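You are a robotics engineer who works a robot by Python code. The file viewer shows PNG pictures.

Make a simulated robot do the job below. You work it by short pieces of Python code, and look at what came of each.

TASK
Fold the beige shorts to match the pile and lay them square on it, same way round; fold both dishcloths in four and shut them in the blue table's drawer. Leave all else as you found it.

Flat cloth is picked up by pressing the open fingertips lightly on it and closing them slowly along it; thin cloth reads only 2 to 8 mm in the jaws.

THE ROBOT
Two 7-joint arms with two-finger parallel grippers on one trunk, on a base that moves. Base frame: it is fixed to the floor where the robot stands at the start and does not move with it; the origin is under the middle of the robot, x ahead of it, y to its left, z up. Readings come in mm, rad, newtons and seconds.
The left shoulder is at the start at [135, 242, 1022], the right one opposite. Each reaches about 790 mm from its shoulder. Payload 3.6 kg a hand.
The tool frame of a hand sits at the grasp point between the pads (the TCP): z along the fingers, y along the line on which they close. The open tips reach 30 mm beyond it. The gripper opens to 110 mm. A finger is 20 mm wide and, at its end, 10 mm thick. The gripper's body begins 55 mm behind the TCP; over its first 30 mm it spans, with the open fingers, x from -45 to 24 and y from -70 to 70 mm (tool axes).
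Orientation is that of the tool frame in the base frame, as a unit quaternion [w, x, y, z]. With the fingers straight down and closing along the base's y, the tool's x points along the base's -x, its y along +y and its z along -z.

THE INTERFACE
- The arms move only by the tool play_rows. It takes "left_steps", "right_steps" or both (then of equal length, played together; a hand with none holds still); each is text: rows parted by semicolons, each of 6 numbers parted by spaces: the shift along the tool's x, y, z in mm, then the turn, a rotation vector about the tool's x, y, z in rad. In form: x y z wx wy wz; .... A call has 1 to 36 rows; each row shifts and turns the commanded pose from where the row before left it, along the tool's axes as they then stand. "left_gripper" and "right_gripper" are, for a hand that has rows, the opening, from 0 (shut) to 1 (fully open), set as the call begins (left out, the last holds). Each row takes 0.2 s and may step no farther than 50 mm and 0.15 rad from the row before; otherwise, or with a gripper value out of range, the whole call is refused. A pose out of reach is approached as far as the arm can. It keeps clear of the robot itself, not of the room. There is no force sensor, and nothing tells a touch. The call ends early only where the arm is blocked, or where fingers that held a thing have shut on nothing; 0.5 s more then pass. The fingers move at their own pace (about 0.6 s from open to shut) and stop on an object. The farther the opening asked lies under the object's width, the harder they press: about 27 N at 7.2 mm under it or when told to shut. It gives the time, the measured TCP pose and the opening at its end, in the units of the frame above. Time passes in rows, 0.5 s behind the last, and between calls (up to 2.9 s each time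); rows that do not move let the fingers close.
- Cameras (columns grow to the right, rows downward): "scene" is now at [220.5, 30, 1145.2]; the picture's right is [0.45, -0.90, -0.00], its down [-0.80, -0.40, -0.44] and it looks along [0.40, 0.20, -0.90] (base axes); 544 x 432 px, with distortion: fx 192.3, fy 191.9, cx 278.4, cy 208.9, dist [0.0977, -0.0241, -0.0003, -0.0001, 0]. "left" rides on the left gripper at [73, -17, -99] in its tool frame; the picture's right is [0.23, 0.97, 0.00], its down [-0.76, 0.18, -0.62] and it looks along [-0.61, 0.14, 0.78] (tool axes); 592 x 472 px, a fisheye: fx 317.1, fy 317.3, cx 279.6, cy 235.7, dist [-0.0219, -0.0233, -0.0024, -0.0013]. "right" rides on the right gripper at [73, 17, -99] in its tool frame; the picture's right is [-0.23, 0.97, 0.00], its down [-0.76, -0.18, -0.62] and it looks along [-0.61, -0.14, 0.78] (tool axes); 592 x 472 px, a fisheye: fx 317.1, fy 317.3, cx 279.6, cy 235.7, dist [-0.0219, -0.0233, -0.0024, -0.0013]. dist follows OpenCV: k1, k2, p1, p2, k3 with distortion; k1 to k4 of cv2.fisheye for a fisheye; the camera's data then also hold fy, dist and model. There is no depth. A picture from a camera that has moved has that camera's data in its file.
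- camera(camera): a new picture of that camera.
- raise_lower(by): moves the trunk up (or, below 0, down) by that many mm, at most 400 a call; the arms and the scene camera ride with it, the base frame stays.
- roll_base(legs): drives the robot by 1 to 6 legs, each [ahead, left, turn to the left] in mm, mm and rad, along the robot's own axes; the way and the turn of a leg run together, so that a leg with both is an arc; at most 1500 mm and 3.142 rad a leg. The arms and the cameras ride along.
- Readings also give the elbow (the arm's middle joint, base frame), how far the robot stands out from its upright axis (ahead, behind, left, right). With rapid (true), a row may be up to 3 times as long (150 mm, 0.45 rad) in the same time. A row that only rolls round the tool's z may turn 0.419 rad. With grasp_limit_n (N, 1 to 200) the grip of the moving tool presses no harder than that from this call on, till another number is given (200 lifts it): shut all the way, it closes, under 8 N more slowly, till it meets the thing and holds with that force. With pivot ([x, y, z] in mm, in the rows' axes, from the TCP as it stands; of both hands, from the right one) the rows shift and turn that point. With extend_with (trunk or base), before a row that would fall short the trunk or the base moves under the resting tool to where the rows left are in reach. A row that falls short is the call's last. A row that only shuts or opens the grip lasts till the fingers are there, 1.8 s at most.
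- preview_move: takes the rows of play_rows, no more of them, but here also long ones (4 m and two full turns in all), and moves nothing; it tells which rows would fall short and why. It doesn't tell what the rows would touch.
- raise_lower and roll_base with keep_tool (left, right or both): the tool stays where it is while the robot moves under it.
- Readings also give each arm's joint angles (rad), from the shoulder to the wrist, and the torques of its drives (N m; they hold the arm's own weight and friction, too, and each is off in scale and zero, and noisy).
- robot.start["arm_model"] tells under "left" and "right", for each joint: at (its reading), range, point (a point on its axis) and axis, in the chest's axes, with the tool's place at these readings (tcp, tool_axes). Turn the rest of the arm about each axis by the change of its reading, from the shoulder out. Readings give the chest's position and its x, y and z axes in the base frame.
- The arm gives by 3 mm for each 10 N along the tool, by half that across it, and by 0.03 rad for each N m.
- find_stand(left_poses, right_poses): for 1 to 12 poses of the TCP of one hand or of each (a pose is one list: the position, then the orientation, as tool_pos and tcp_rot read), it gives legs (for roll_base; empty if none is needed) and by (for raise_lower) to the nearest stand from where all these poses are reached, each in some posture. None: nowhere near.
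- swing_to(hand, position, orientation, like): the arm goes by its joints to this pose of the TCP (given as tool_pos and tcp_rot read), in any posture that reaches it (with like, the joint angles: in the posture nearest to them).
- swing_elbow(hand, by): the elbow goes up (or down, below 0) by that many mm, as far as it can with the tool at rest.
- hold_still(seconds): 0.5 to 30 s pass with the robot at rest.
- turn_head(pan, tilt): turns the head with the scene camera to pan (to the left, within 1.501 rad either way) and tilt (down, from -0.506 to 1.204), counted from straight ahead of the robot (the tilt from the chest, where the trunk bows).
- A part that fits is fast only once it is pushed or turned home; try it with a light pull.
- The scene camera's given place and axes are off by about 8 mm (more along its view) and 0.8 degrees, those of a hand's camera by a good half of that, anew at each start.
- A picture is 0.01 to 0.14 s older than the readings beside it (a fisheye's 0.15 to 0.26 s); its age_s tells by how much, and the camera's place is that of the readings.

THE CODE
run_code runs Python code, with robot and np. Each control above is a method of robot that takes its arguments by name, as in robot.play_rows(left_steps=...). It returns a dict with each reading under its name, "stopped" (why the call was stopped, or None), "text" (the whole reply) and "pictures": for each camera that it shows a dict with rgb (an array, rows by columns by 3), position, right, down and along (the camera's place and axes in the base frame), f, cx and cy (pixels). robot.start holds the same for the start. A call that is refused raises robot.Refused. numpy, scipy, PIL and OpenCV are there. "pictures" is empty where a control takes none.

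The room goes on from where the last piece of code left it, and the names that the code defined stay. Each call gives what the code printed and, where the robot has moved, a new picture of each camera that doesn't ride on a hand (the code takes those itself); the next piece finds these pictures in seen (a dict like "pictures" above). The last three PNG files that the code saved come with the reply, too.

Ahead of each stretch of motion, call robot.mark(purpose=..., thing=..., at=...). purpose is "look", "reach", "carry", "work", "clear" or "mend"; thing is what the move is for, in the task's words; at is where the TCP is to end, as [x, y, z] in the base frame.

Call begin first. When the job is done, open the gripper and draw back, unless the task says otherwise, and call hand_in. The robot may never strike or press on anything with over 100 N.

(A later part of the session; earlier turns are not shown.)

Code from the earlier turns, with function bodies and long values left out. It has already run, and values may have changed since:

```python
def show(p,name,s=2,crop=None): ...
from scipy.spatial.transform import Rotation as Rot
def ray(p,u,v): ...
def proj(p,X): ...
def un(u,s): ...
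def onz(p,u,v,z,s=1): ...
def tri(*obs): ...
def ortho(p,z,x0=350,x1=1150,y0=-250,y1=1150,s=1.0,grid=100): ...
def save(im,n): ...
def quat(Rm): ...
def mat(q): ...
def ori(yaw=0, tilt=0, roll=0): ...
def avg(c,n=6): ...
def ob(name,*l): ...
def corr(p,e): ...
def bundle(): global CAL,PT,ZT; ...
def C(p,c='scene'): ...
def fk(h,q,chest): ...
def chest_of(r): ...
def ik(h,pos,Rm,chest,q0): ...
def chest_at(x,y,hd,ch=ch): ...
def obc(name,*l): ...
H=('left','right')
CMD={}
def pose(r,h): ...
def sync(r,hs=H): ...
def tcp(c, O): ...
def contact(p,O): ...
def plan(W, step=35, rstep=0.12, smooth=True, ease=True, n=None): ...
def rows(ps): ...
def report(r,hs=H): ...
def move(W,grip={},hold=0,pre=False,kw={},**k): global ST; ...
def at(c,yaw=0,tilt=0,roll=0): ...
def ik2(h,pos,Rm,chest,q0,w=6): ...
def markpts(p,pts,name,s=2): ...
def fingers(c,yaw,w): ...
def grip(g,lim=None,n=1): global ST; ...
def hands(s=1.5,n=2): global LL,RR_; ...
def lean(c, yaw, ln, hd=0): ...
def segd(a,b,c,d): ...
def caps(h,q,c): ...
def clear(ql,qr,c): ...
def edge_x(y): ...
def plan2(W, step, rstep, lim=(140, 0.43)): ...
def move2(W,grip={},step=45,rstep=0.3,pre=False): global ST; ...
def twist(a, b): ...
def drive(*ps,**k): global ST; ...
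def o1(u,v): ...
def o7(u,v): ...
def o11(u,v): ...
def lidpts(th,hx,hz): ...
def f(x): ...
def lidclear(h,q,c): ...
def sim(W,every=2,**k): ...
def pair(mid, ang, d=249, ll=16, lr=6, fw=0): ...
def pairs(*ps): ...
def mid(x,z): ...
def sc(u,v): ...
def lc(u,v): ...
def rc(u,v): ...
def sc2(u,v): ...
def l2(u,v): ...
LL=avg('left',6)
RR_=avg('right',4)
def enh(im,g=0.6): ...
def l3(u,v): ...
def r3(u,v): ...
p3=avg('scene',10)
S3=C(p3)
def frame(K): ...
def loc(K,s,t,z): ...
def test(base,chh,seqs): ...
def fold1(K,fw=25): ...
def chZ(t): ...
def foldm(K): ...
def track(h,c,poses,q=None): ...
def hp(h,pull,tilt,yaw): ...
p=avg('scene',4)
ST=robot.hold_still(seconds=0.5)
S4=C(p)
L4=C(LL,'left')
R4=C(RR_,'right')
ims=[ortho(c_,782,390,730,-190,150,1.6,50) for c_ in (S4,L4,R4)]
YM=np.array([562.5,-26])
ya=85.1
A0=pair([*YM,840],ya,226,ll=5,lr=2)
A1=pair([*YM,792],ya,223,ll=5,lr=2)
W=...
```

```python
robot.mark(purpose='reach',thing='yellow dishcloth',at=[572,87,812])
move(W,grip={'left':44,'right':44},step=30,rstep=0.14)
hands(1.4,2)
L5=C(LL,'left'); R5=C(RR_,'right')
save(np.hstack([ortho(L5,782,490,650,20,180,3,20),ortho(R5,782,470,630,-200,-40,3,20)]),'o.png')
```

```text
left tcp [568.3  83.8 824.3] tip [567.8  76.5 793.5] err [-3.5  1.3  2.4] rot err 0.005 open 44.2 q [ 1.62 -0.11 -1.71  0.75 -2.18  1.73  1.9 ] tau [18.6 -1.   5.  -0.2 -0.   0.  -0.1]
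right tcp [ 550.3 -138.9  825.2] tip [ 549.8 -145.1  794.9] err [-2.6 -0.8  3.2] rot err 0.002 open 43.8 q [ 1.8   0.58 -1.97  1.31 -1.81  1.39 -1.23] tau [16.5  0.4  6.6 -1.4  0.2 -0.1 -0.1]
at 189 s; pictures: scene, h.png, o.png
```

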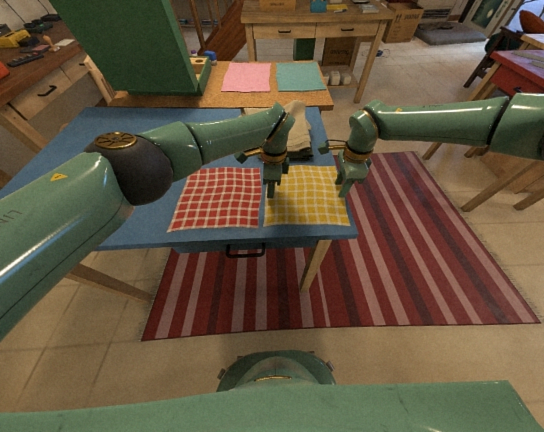

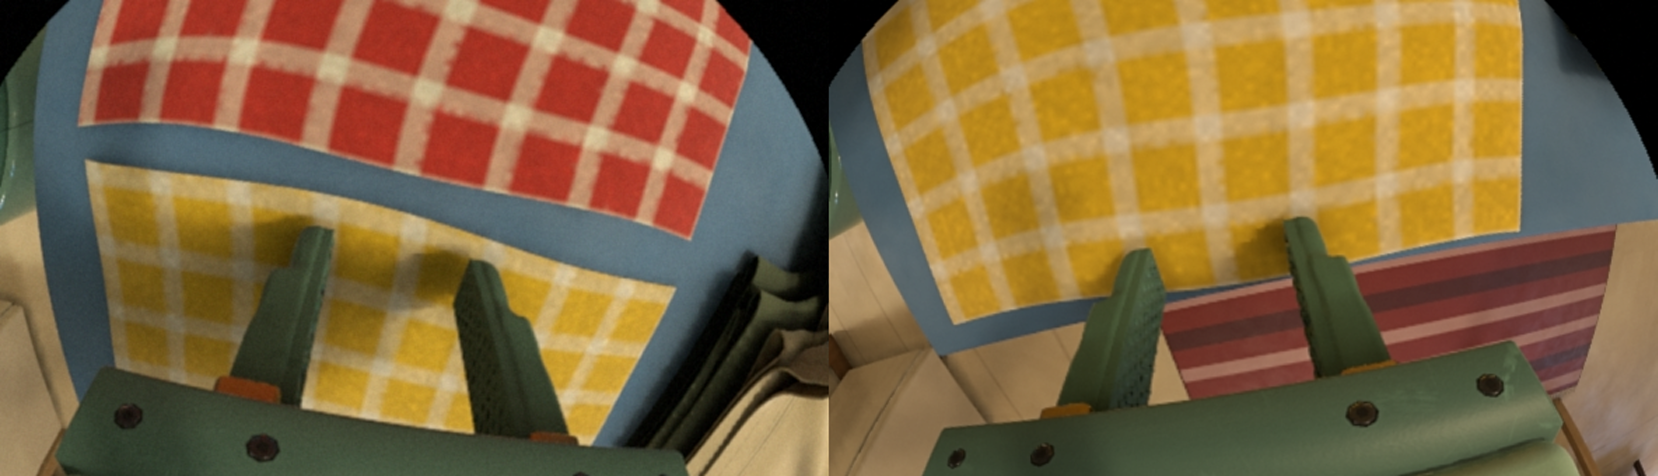

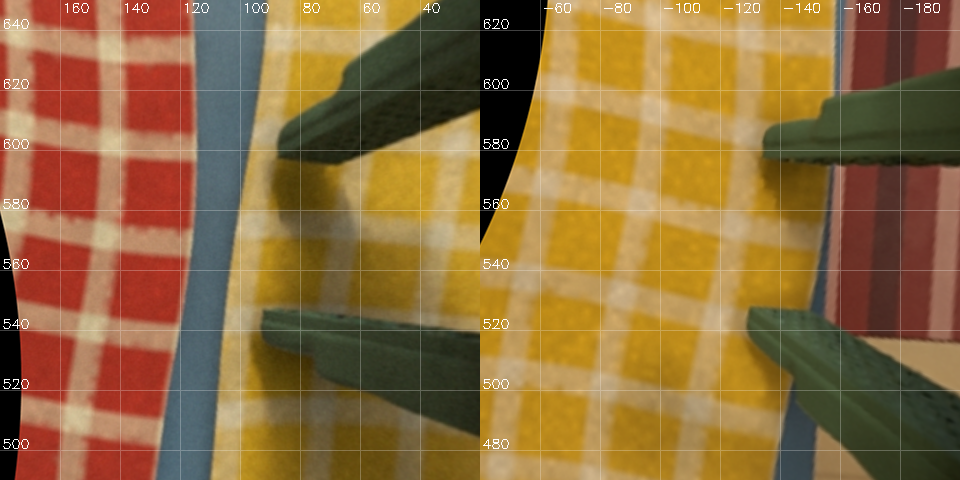

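```python
def shift(d):
    return {h:[(CMD[h][0]+np.array(d[h],float),CMD[h][1])] for h in d}
move(shift({'left':[2,2,-15],'right':[-2,3,-16]}),step=7)
```

```text
left tcp [568.9  84.7 813.1] tip [568.4  77.3 782.4] err [-4.9  0.2  6.2] rot err 0.006 open 44.2 q [ 1.6  -0.13 -1.71  0.7  -2.18  1.7   1.88] tau [15.4 -1.5  3.5  0.2  0.1 -0.2 -0.1]
right tcp [ 548.4 -136.8  816.2] tip [ 548.1 -142.6  786. ] err [-2.5 -1.7 10.2] rot err 0.009 open 43.7 q [ 1.78  0.57 -1.97  1.31 -1.82  1.36 -1.22] tau [ 9.6 -1.4  2.7 -0.6  0.8 -0.  -0.1]
at 190 s; pictures: scene
```

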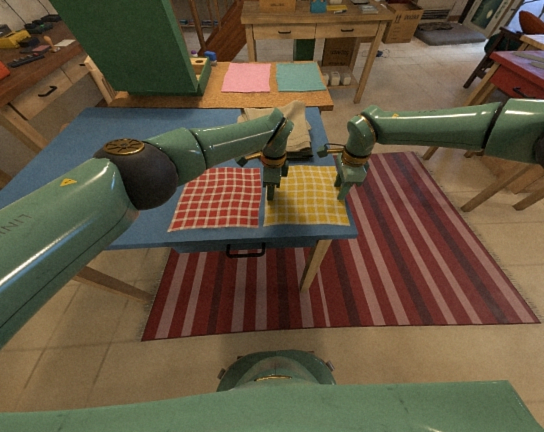

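```python
move(shift({'left':[0,0,0],'right':[0,0,3]}),grip={'left':0,'right':0},kw={'grasp_limit_n':7},step=7,ease=False,hold=7)
hands(1.4,2); p=avg('scene',2); show(p,'s.png',6,(230,130,390,250))
```

```text
left tcp [570.4  84.6 812.9] tip [569.9  77.2 782.2] err [-3.4  0.1  6. ] rot err 0.008 open 2.5 q [ 1.6  -0.13 -1.71  0.7  -2.18  1.7   1.88] tau [14.7 -0.5  2.4  0.3 -0.3  0.3 -0. ]
right tcp [ 547.9 -135.3  816.3] tip [ 547.5 -141.3  786.1] err [-3.  -0.2  7.3] rot err 0.006 open 3.1 q [ 1.78  0.57 -1.97  1.31 -1.82  1.36 -1.21] tau [12.9  1.   4.1 -2.4 -0.  -0.2 -0.1]
at 193 s; pictures: scene, h.png, s.png
```

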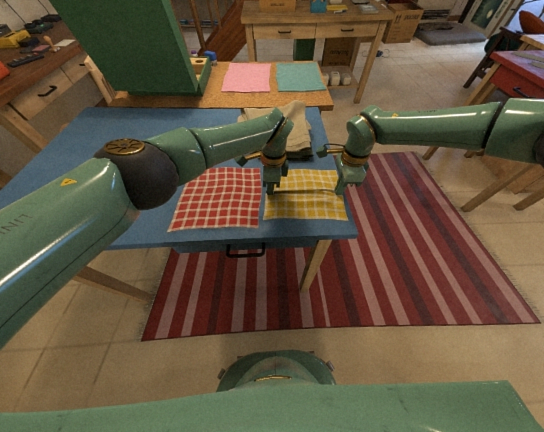

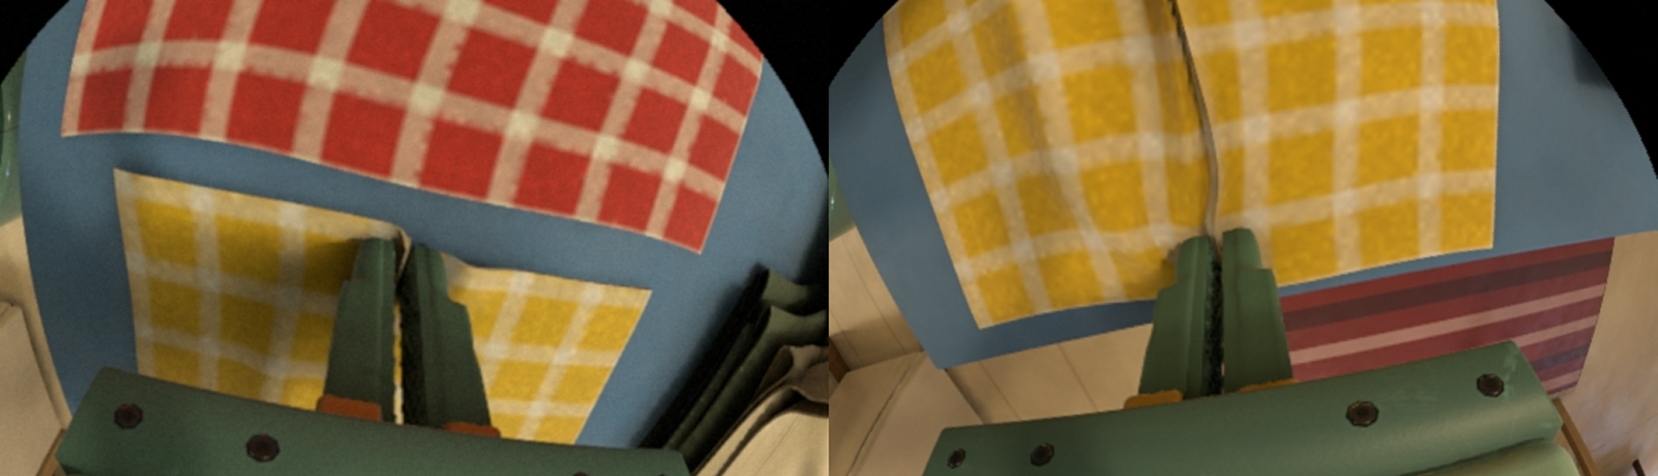

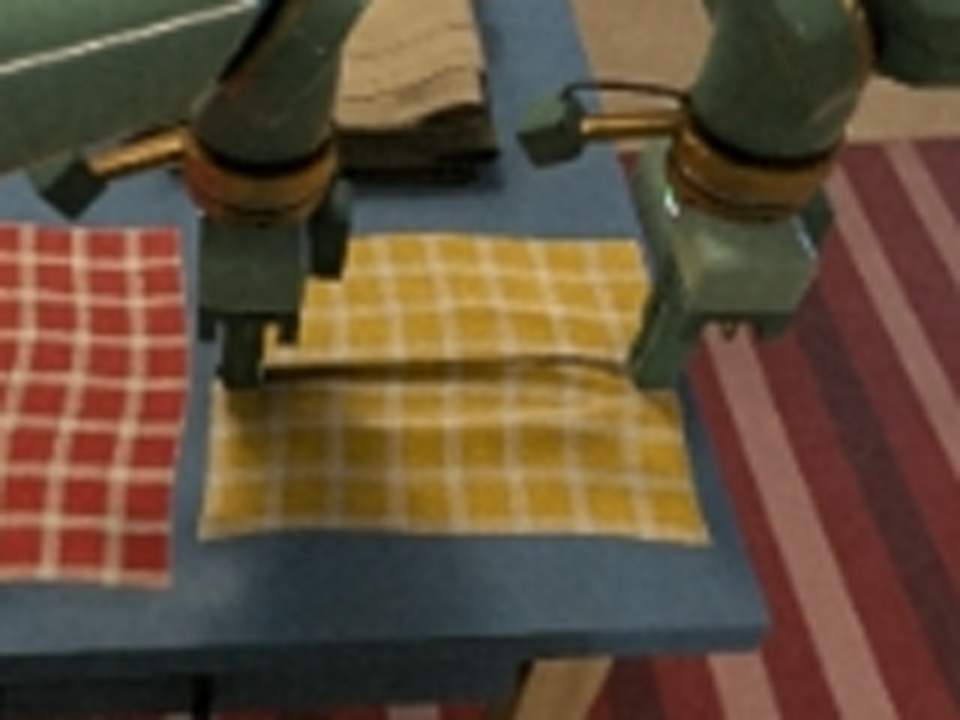

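```python
print(ST['time_s'],ST['left_opening'],ST['right_opening'])
def base_pose(): return {h:(CMD[h][0]+30*CMD[h][1][:,2],CMD[h][1].copy()) for h in H}
def rel(B,ang,ds,dz,fw=0,dd=0):
    u=np.array([np.cos(np.radians(ang)),np.sin(np.radians(ang)),0]); f=np.array([u[1],-u[0],0]); out={}
    for h,sg in (('left',1),('right',-1)):
        O=Rot.from_rotvec(-u*np.radians(fw)).as_matrix()@B[h][1]
        out[h]=(B[h][0]+ds*f+sg*dd/2*u+[0,0,dz]-30*O[:,2],O)
    return out
B=base_pose()
W=pairs(rel(B,ya,2,30,0,1),rel(B,ya,10,128,3,1))
move(W,step=22,pre=True)
robot.mark(purpose='work',thing='yellow dishcloth',at=[465,95,825])
move(W,step=22,kw={'grasp_limit_n':200})
hands(1.4,2); p=avg('scene',2); show(p,'s.png',6,(220,110,390,250))
```

```text
193.0 2.5 3.1
7 rows: every row is in reach
left tcp [579.1  85.  938. ] tip [580.   77.5 907.3] err [-3.1  0.7  3.2] rot err 0.004 open 2.5 q [ 1.84 -0.06 -1.69  0.87 -2.13  1.88  1.87] tau [18.8  0.6  5.4 -0.8 -0.2 -0.  -0. ]
right tcp [ 556.7 -136.5  940.7] tip [ 557.9 -141.8  910.6] err [-2.5 -0.1  3.8] rot err 0.005 open 2.8 q [ 2.03  0.61 -1.96  1.4  -1.8   1.57 -1.27] tau [15.7 -0.5  6.7 -2.2  0.  -0.2 -0.1]
at 196 s; pictures: scene, h.png, s.png
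```

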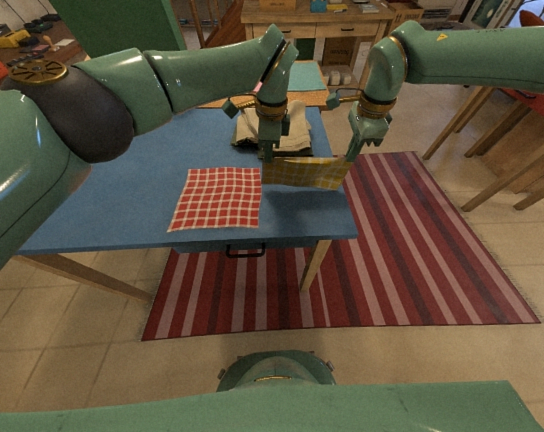

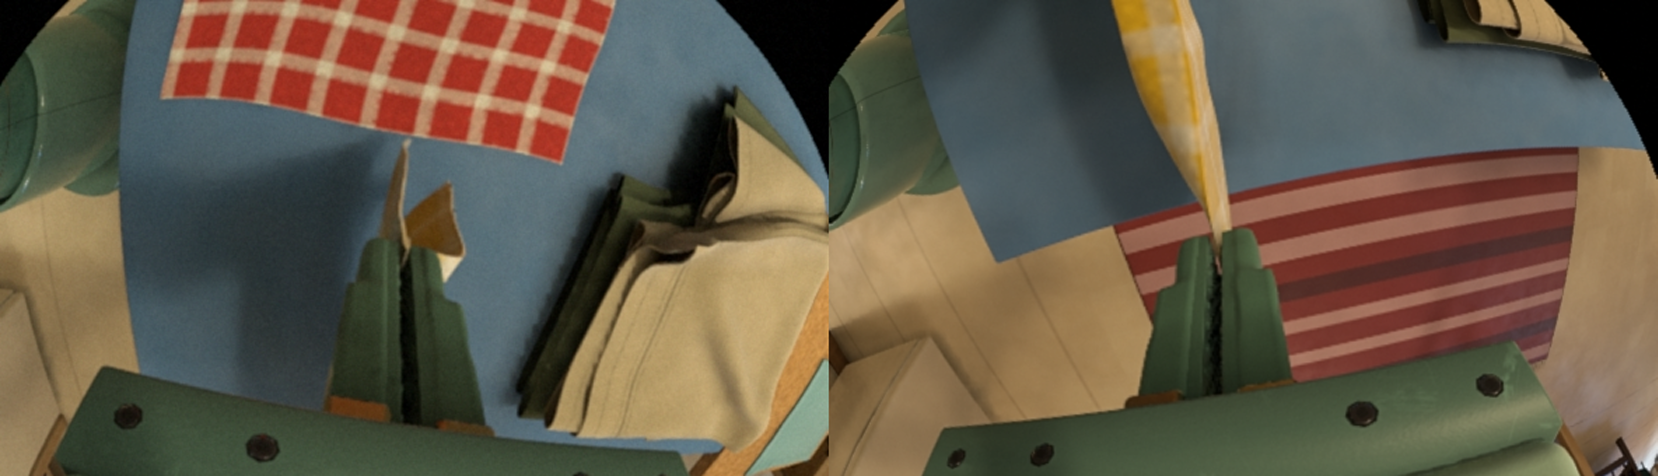

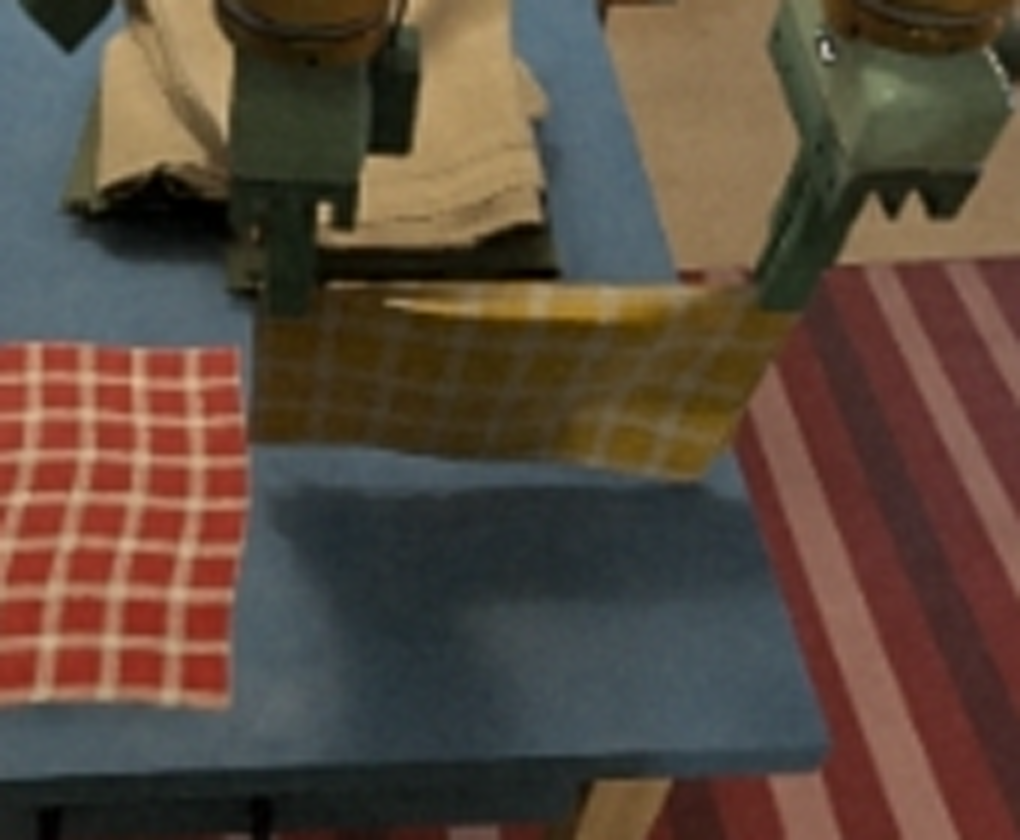

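```python
W=pairs(rel(B,ya,-12,110,6,1),rel(B,ya,-52,68,12,1),rel(B,ya,-92,16,20,1))
move(W,step=17,pre=True)
move(W,step=17)
hands(1.4,2); p=avg('scene',2); show(p,'s.png',6,(220,130,390,250))
```

```text
11 rows: every row is in reach
left tcp [468.7  94.1 824. ] tip [478.6  86.  795.1] err [-3.3  0.4  2.9] rot err 0.003 open 2.5 q [ 1.65  0.16 -1.81  1.69 -2.61  1.7   2.67] tau [15.2 -0.2  7.5  0.5 -0.3 -0.  -0.1]
right tcp [ 445.8 -127.1  826.4] tip [ 455.6 -134.1  798. ] err [-3.2 -0.2  3.2] rot err 0.004 open 2.8 q [ 1.86  0.88 -2.08  2.1  -2.48  1.23 -0.47] tau [10.9 -0.2  6.2 -0.6 -0.2 -0.2 -0. ]
at 199 s; pictures: scene, h.png, s.png
```

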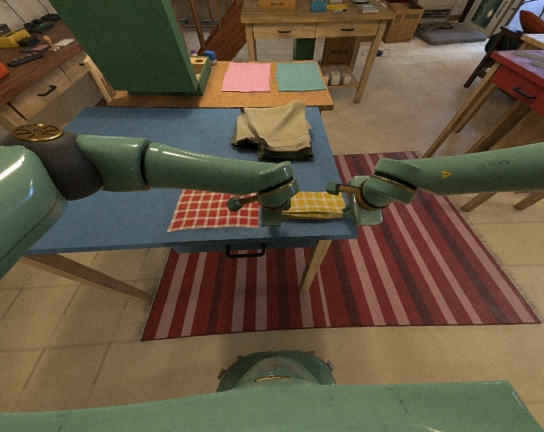

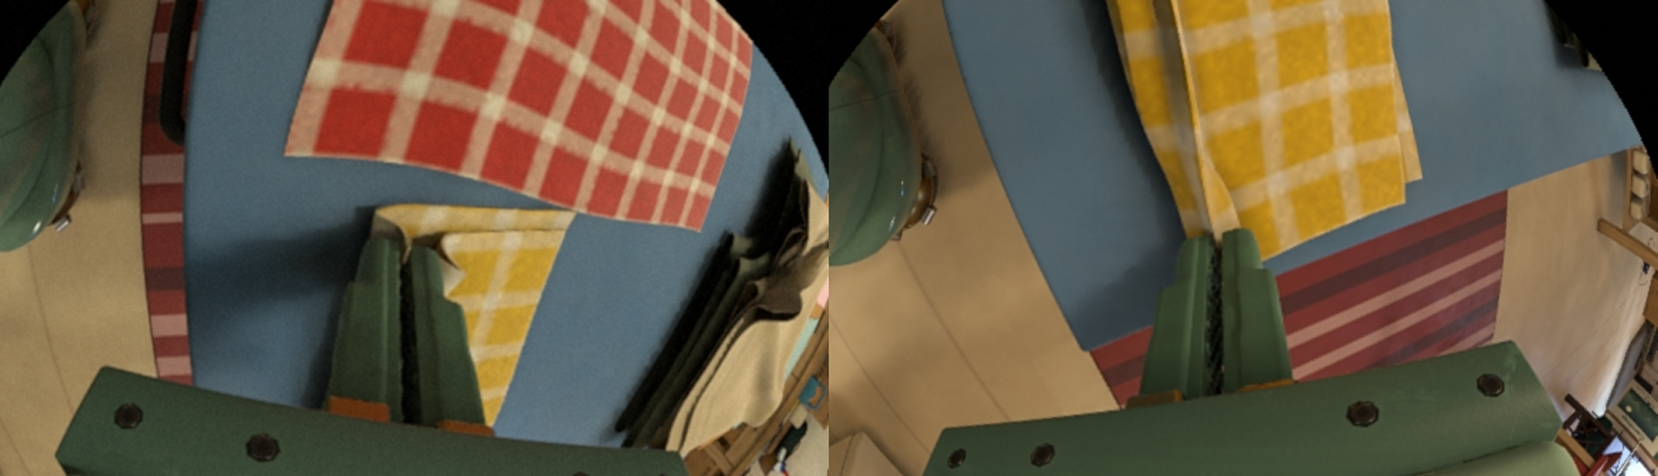

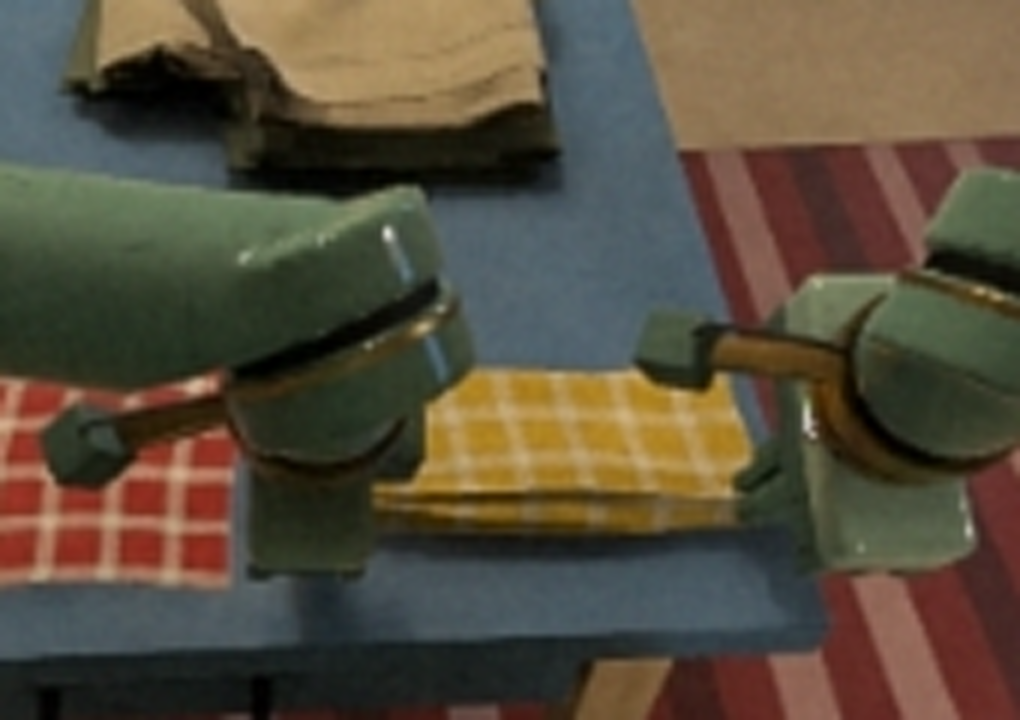

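```python
robot.mark(purpose='clear',thing='yellow dishcloth',at=[460,110,880])
move(pairs(rel(B,ya,-96,19,20,1)),grip={'left':26,'right':26},step=5,ease=False,hold=1)
RM=np.array([574.5,243.]); ra=86.0
W=pairs(rel(B,ya,-116,28,18,1),rel(B,ya,-112,70,12,3),pair([520,110,885],85.5,228,ll=5,lr=2,fw=4),pair([570,232,850],ra,226,ll=5,lr=2),pair([*(RM+[3,0]),792],ra,223,ll=5,lr=2))
sim(W,every=3,step=32); move(W,step=32,pre=True)
```

```text
left tcp [464.7  94.4 826.7] tip [474.6  86.3 797.8] err [-3.3  0.3  2.6] rot err 0.003 open 25.4 q [ 1.66  0.16 -1.81  1.7  -2.61  1.71  2.68] tau [15.8  0.1  7.5  1.1 -0.3  0.  -0. ]
right tcp [ 441.7 -126.9  829.3] tip [ 451.5 -133.9  800.9] err [-3.3 -0.3  3.1] rot err 0.004 open 25.8 q [ 1.86  0.89 -2.08  2.12 -2.48  1.24 -0.47] tau [12.   0.   6.7 -0.4 -0.1 -0.2 -0. ]
0 [[478.0, 96.0, 796.0], [455.0, -126.0, 798.0]] lid (665, 'elbow') arms (67, 'wrist', 'cam') {'left': np.float64(0.3), 'right': np.float64(0.2)} [ 387.  360. 1086.]
3 [[463.0, 98.0, 849.0], [440.0, -126.0, 851.0]] lid (660, 'elbow') arms (69, 'wrist', 'cam') {'left': np.float64(0.1), 'right': np.float64(0.1)} [ 389.  366. 1120.]
6 [[503.0, 168.0, 879.0], [483.0, -58.0, 880.0]] lid (603, 'body') arms (72, 'wrist', 'cam') {'left': np.float64(0.1), 'right': np.float64(0.0)} [ 382.  420. 1148.]
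9 [[545.0, 261.0, 882.0], [528.0, 34.0, 882.0]] lid (529, 'body') arms (73, 'wrist', 'cam') {'left': np.float64(0.0), 'right': np.float64(0.0)} [ 365.  474. 1150.]
12 [[576.0, 342.0, 854.0], [560.0, 116.0, 854.0]] lid (484, 'body') arms (71, 'wrist', 'cam') {'left': np.float64(0.0), 'right': np.float64(0.1)} [ 354.  502. 1131.]
15 [[585.0, 354.0, 792.0], [570.0, 132.0, 792.0]] lid (484, 'body') arms (68, 'wrist', 'cam') {'left': np.float64(0.0), 'right': np.float64(0.3)} [ 357.  494. 1095.]
15 rows: every row is in reach
at 199 s; pictures: scene
```

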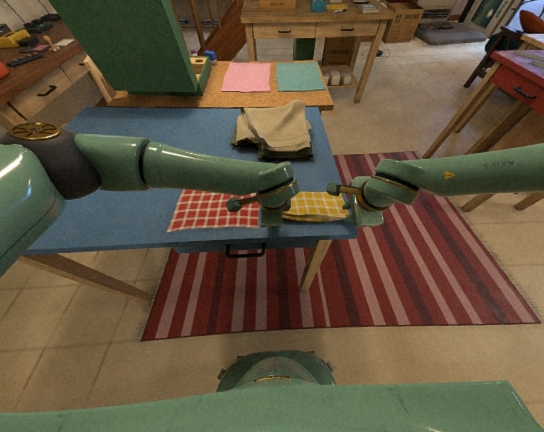

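```python
robot.mark(purpose='reach',thing='red dishcloth',at=[583,356,812])
move(W,grip={'left':44,'right':44},step=30)
hands(1.4,2); p=avg('scene',3); show(p,'s.png',6,(160,130,370,250))
L5=C(LL,'left'); R5=C(RR_,'right')
save(np.hstack([ortho(L5,782,440,720,280,420,2.5,20),ortho(R5,782,430,710,60,220,2.5,20)]),'o.png')
```

```text
left tcp [581.6 352.3 824.7] tip [581.1 345.  793.9] err [-3.5  0.7  2.8] rot err 0.004 open 44.5 q [ 1.67  0.62 -1.75  1.29 -2.15  1.64  1.76] tau [18.   1.2  7.   0.4 -0.2 -0.   0. ]
right tcp [566.5 130.5 824.9] tip [566.1 125.5 794.7] err [-3.1 -0.2  2.9] rot err 0.006 open 43.8 q [ 1.7  -0.17 -1.9   0.72 -1.81  1.52 -1.12] tau [17.1 -0.1  4.9 -2.2  0.1 -0.2 -0. ]
at 203 s; pictures: scene, h.png, s.png, o.png
```

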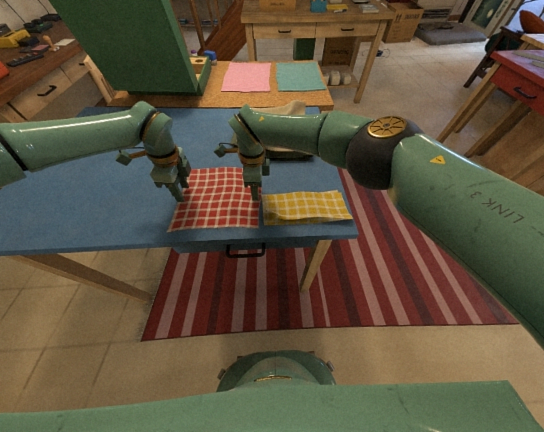

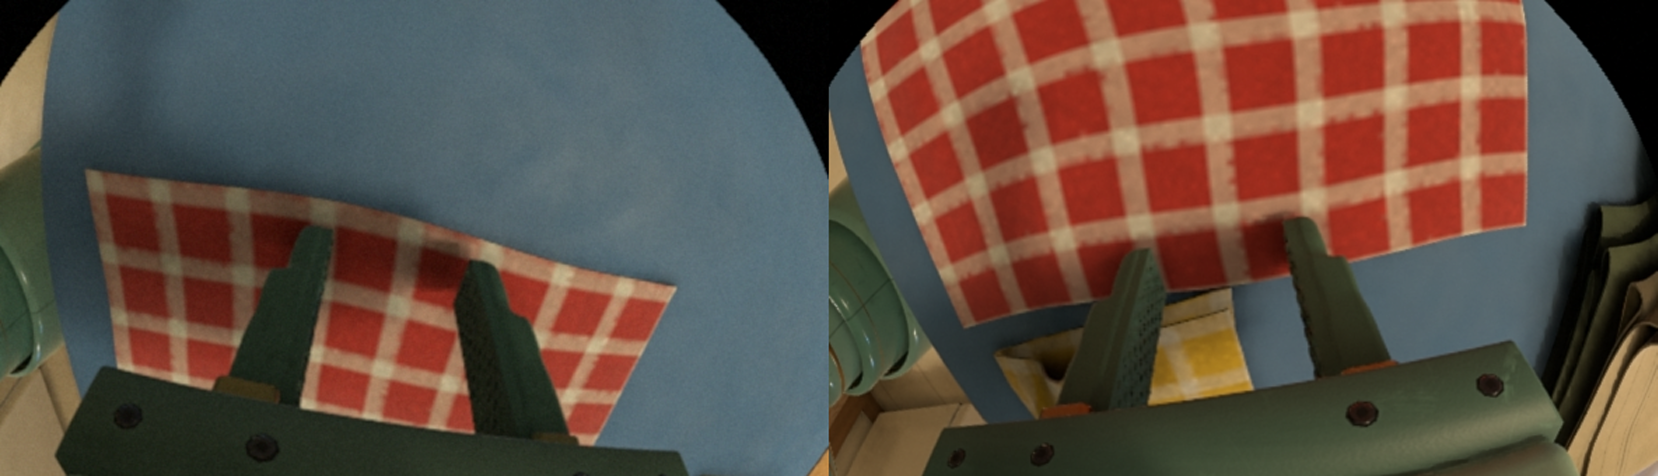

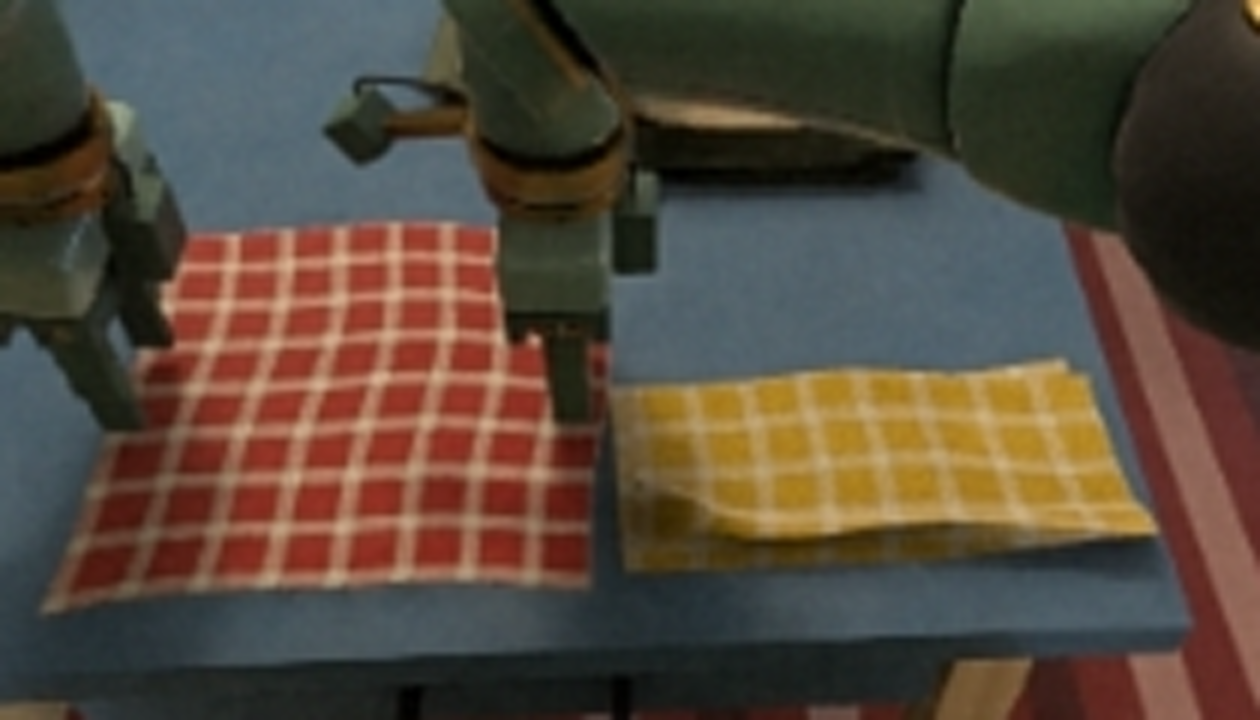

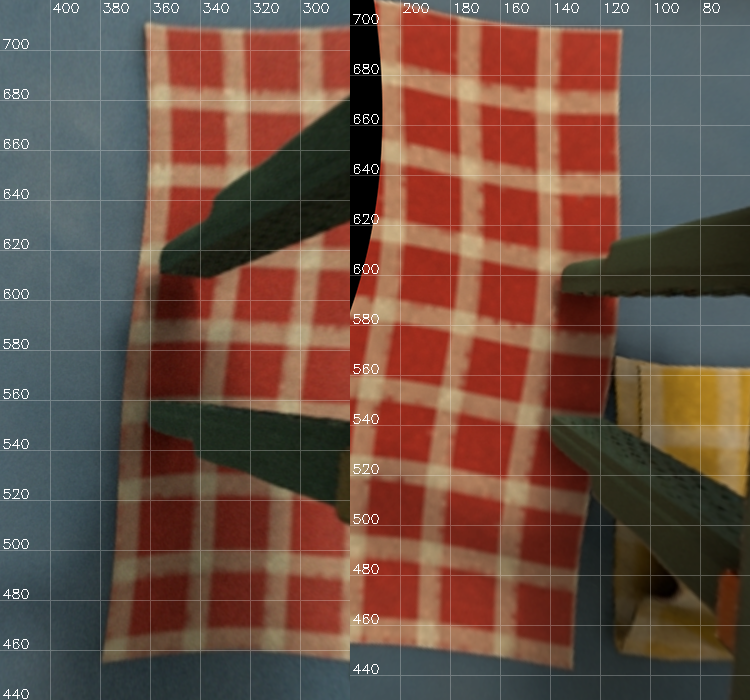

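```python
move(shift({'left':[2,2,-14],'right':[3,3,-14.5]}),step=7)
```

```text
left tcp [583.2 353.5 813.4] tip [582.8 346.2 782.6] err [-3.9 -0.1  5.5] rot err 0.005 open 44.4 q [ 1.64  0.61 -1.74  1.25 -2.15  1.61  1.75] tau [16.1  0.5  5.9  0.1 -0.1 -0.2 -0.1]
right tcp [568.5 132.5 816.5] tip [568.3 127.9 786.4] err [-4.1 -1.2  9. ] rot err 0.010 open 43.8 q [ 1.66 -0.21 -1.91  0.63 -1.8   1.51 -1.16] tau [11.3 -1.6  2.1 -1.4  0.3 -0.4 -0.1]
at 204 s; pictures: scene
```

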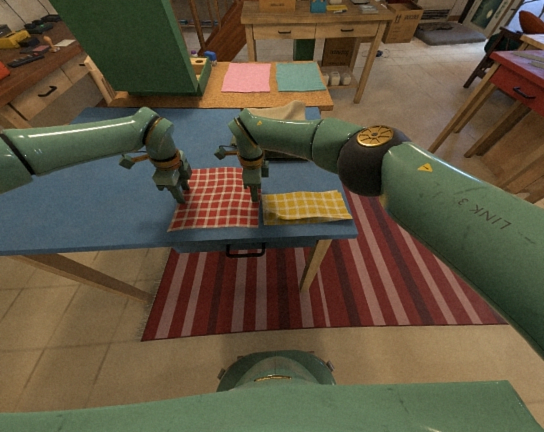

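```python
move(shift({'left':[0,0,-1],'right':[0,0,2]}),grip={'left':0,'right':0},kw={'grasp_limit_n':7},step=7,ease=False,hold=7)
hands(1.4,2); p=avg('scene',2); show(p,'s.png',6,(150,140,300,250))
```

```text
left tcp [583.7 353.9 813.3] tip [583.5 346.4 782.6] err [-3.4  0.3  6.4] rot err 0.010 open 11.9 q [ 1.64  0.61 -1.74  1.26 -2.15  1.61  1.76] tau [14.   1.5  5.2  0.2 -0.1 -0.   0. ]
right tcp [569.3 134.1 816.4] tip [569.  129.3 786.3] err [-3.3  0.4  6.9] rot err 0.007 open 12.6 q [ 1.66 -0.22 -1.91  0.62 -1.8   1.52 -1.17] tau [11.7 -0.8  2.1 -1.3  0.2 -0.2 -0. ]
at 206 s; pictures: scene, h.png, s.png
```

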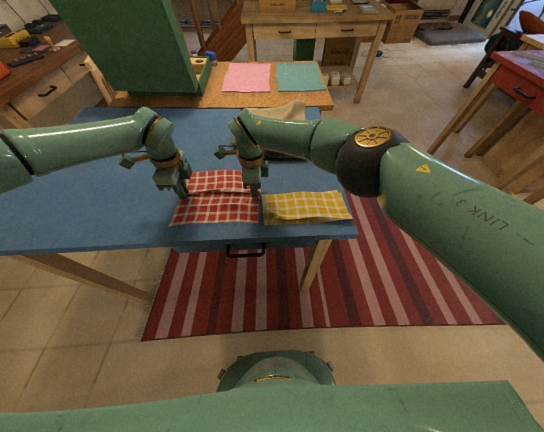

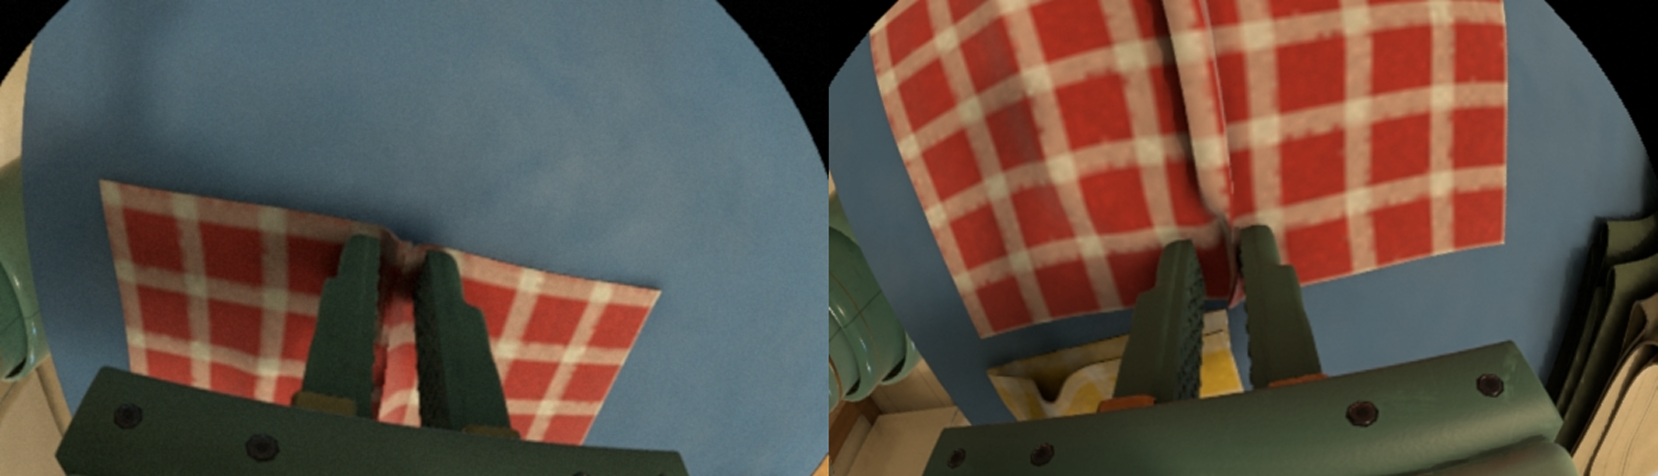

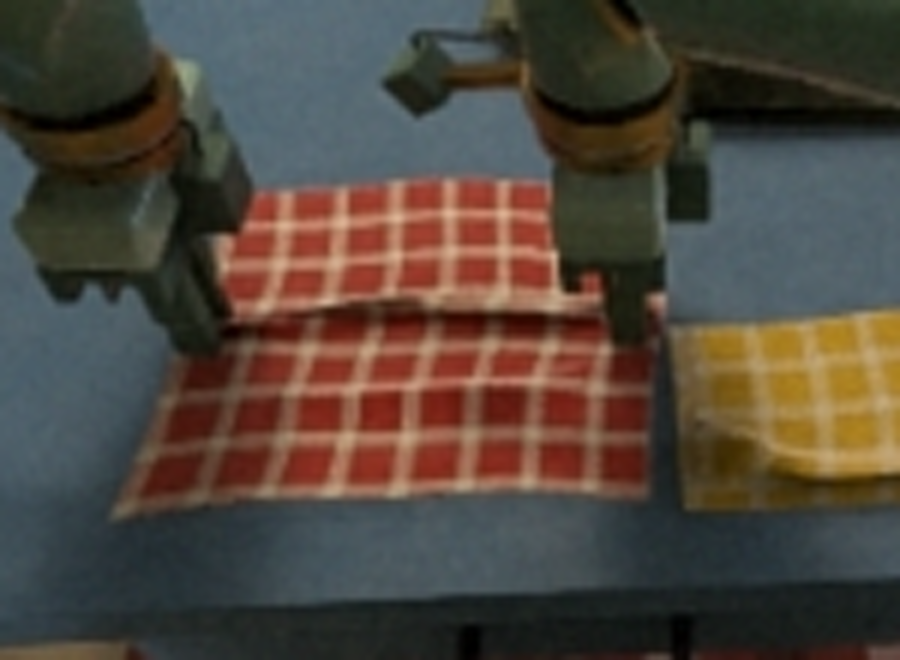

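```python
grip({'left':0,'right':0},lim=12)
assert max(ST['left_opening'],ST['right_opening'])<6
B=base_pose()
W=pairs(rel(B,ra,2,30,0,1),rel(B,ra,10,128,3,1))
robot.mark(purpose='work',thing='red dishcloth',at=[480,360,825])
move(W,step=22,kw={'grasp_limit_n':200})
hands(1.4,2); p=avg('scene',2); show(p,'s.png',6,(130,110,300,250))
```

```text
left tcp [583.5 353.8 813.3] tip [583.1 346.4 782.6] err [-3.6  0.2  6.4] rot err 0.006 open 3.8 q [ 1.64  0.61 -1.74  1.26 -2.15  1.61  1.75] tau [14.   1.1  4.8  0.1 -0.2  0.1 -0. ]
right tcp [569.6 134.  816.4] tip [569.4 129.2 786.3] err [-3.   0.3  6.9] rot err 0.008 open 2.5 q [ 1.66 -0.22 -1.91  0.62 -1.8   1.51 -1.17] tau [11.7 -0.9  2.1 -1.4  0.4  0.  -0.1]
dt 0.6
left tcp [591.9 354.  938.1] tip [593.  346.6 907.4] err [-3.6  0.5  3.3] rot err 0.001 open 3.8 q [ 1.89  0.66 -1.74  1.35 -2.14  1.82  1.68] tau [17.4  0.2  7.2 -0.6 -0.2  0.  -0.1]
right tcp [577.8 133.3 940.1] tip [578.9 127.9 910. ] err [-3.2  0.7  2.7] rot err 0.006 open 2.5 q [ 1.92 -0.14 -1.87  0.8  -1.77  1.66 -1.15] tau [17.   1.3  4.9 -2.3  0.  -0.2 -0.1]
at 210 s; pictures: scene, h.png, s.png
```

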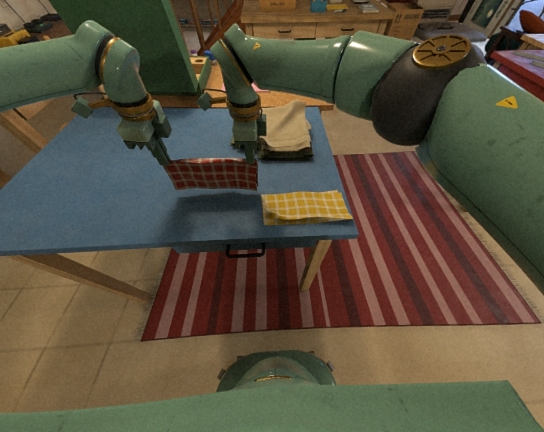

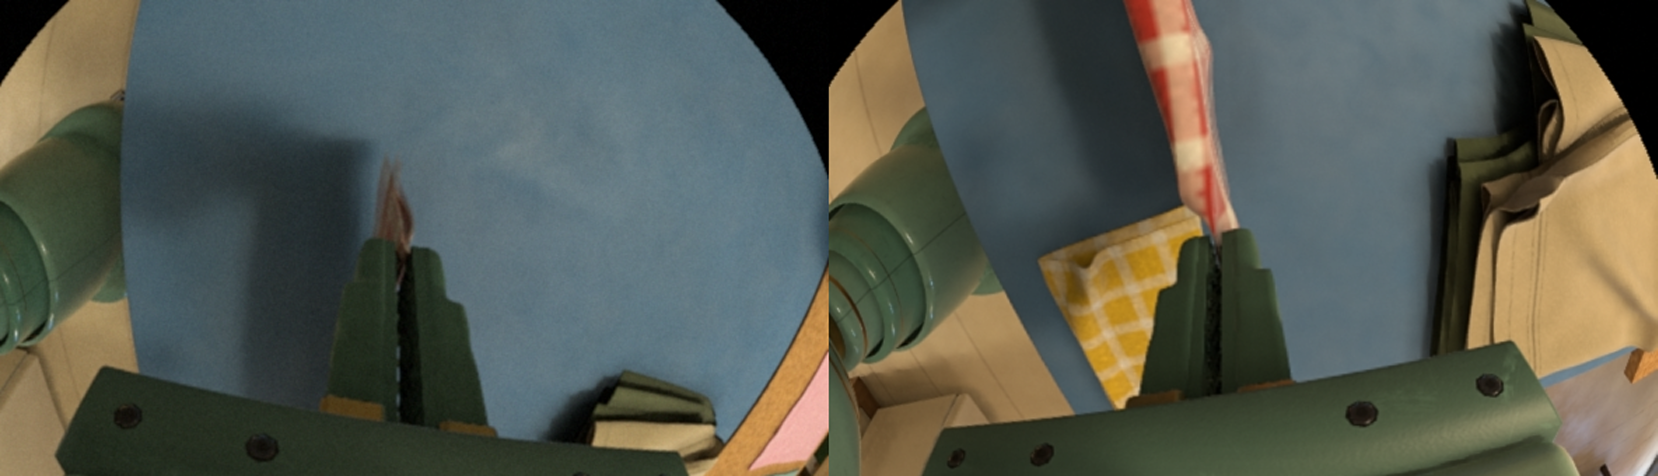

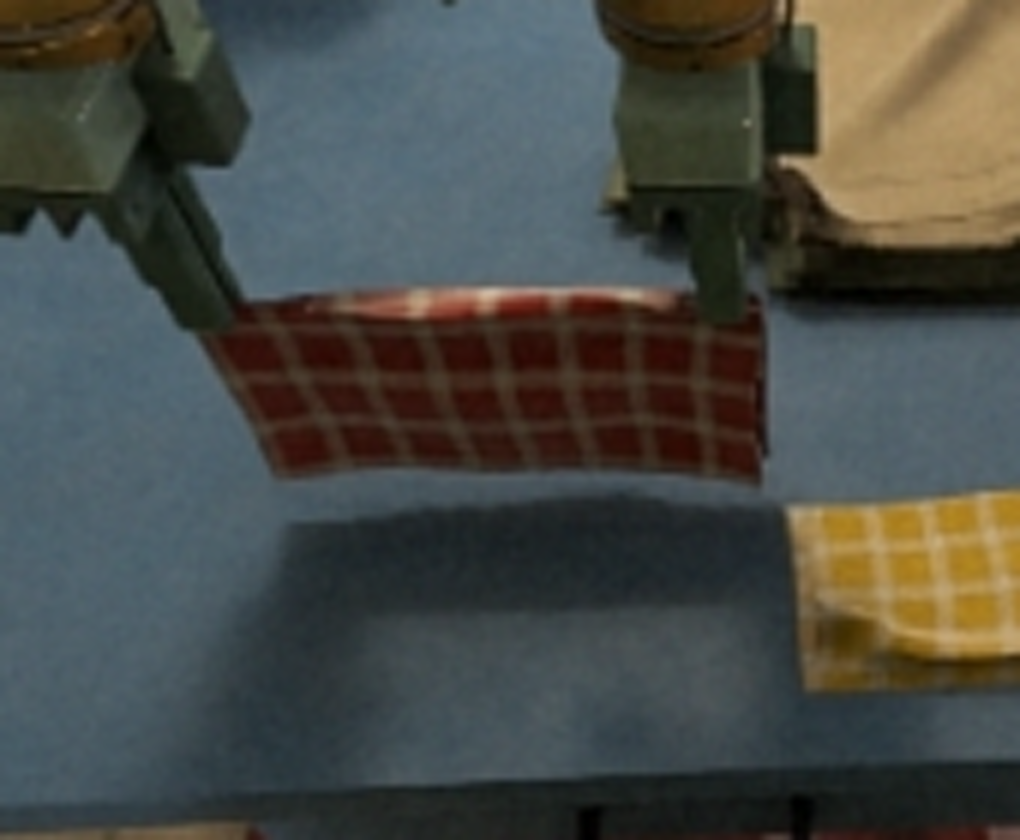

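```python
B={h:(B[h][0]+np.array([1.4,20,0]),B[h][1]) for h in H}
W=pairs(rel(B,ra,-12,114,6,1),rel(B,ra,-52,68,12,1),rel(B,ra,-92,16,20,1))
move(W,step=17,pre=True)
move(W,step=17)
robot.mark(purpose='clear',thing='red dishcloth',at=[470,380,880])
hands(1.4,2); p=avg('scene',2); show(p,'s.png',6,(130,140,300,260))
```

```text
12 rows: every row is in reach
left tcp [483.1 382.4 824.6] tip [493.  374.2 795.7] err [-3.5  1.2  3.5] rot err 0.006 open 3.7 q [ 1.61  1.05 -1.78  2.05 -2.59  1.44  2.32] tau [12.2  1.4  7.   0.9 -0.4 -0.1 -0. ]
right tcp [468.9 159.9 826.1] tip [478.8 153.8 797.7] err [-3.1 -0.5  2.4] rot err 0.003 open 2.5 q [ 1.83 -0.04 -2.01  1.56 -2.27  1.33 -0.19] tau [13.4  1.2  5.9 -1.4 -0.1 -0.2 -0.1]
at 214 s; pictures: scene, h.png, s.png
```

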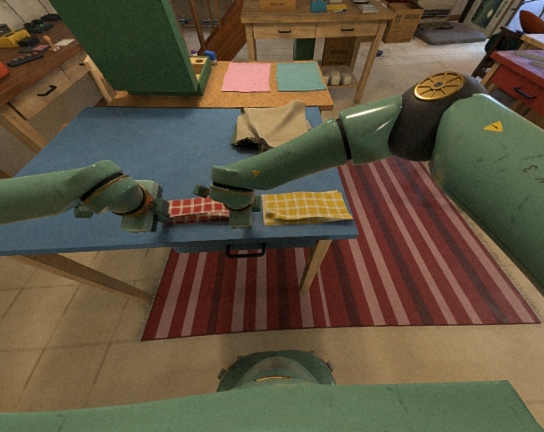

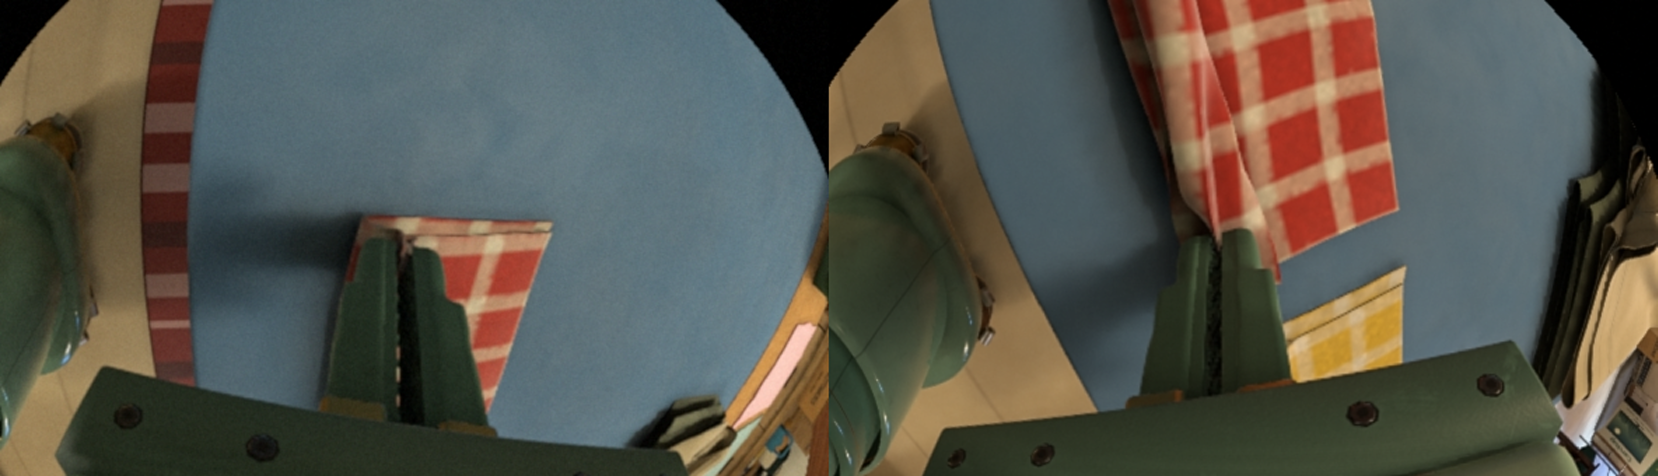

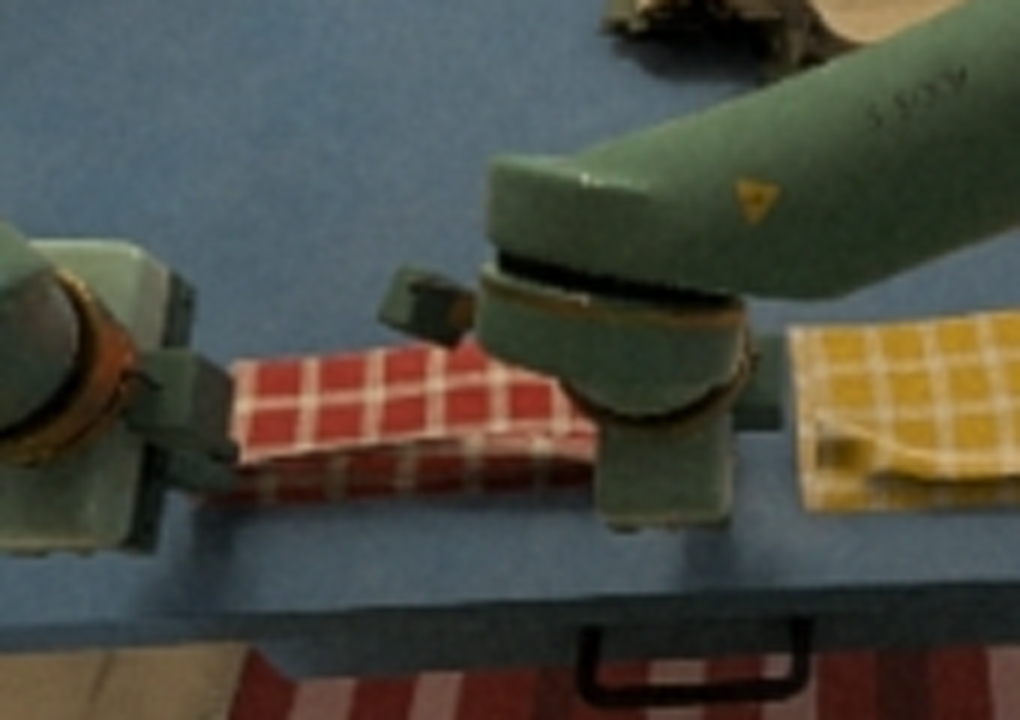

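```python
def cr(c_,ox,oy,s): return lambda u,v:(c_,ox+(u+.5)/s-.5,oy+(v+.5)/s-.5,1)
a3=cr(S3,215,335,8); a4=cr(S4,165,225,8)
hl=tri(a3(163,282),a4(500,253)); hr=tri(a3(550,217),a4(788,237)); print(hl,hr)
z=(hl[0][2]+hr[0][2])/2
for u,v in ((508,157),(791,143)): print('post root',onz(*a4(u,v)[:3],z).round(1))
for u,v in ((115,227),(640,197),(1180,175)):
    print('front bottom edge',[onz(*a4(u,v)[:3],zz).round().tolist() for zz in (650,660,670)])
for u,v in ((300,128),(640,113),(1000,97)): print('top edge',onz(*a4(u,v)[:3],781).round())
for u,v in ((20,170),(1260,120)): print('top lower edge',[onz(*a4(u,v)[:3],zz).round().tolist() for zz in (745,755,765)])
print('bar dia', np.linalg.norm(onz(*a4(490,195)[:3],z)-onz(*a4(520,195)[:3],z)))
```

```text
(array([400. , 233.3, 699.6]), [0.3, 0.3]) (array([393.1, 125.9, 701.3]), [0.5, 0.5])
post root [439.1 232.6 700.4]
post root [432.6 122.1 700.4]
front bottom edge [[452.0, 400.0, 650.0], [447.0, 395.0, 660.0], [442.0, 390.0, 670.0]]
front bottom edge [[440.0, 188.0, 650.0], [435.0, 187.0, 660.0], [431.0, 186.0, 670.0]]
front bottom edge [[425.0, -40.0, 650.0], [421.0, -38.0, 660.0], [417.0, -36.0, 670.0]]
top edge [417. 284. 781.]
top edge [410. 170. 781.]
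top edge [402.  46. 781.]
top lower edge [[432.0, 390.0, 745.0], [426.0, 385.0, 755.0], [421.0, 379.0, 765.0]]
top lower edge [[402.0, -52.0, 745.0], [397.0, -49.0, 755.0], [392.0, -46.0, 765.0]]
bar dia 11.466006248009823
at 214 s; pictures: none, as the robot has not moved
```

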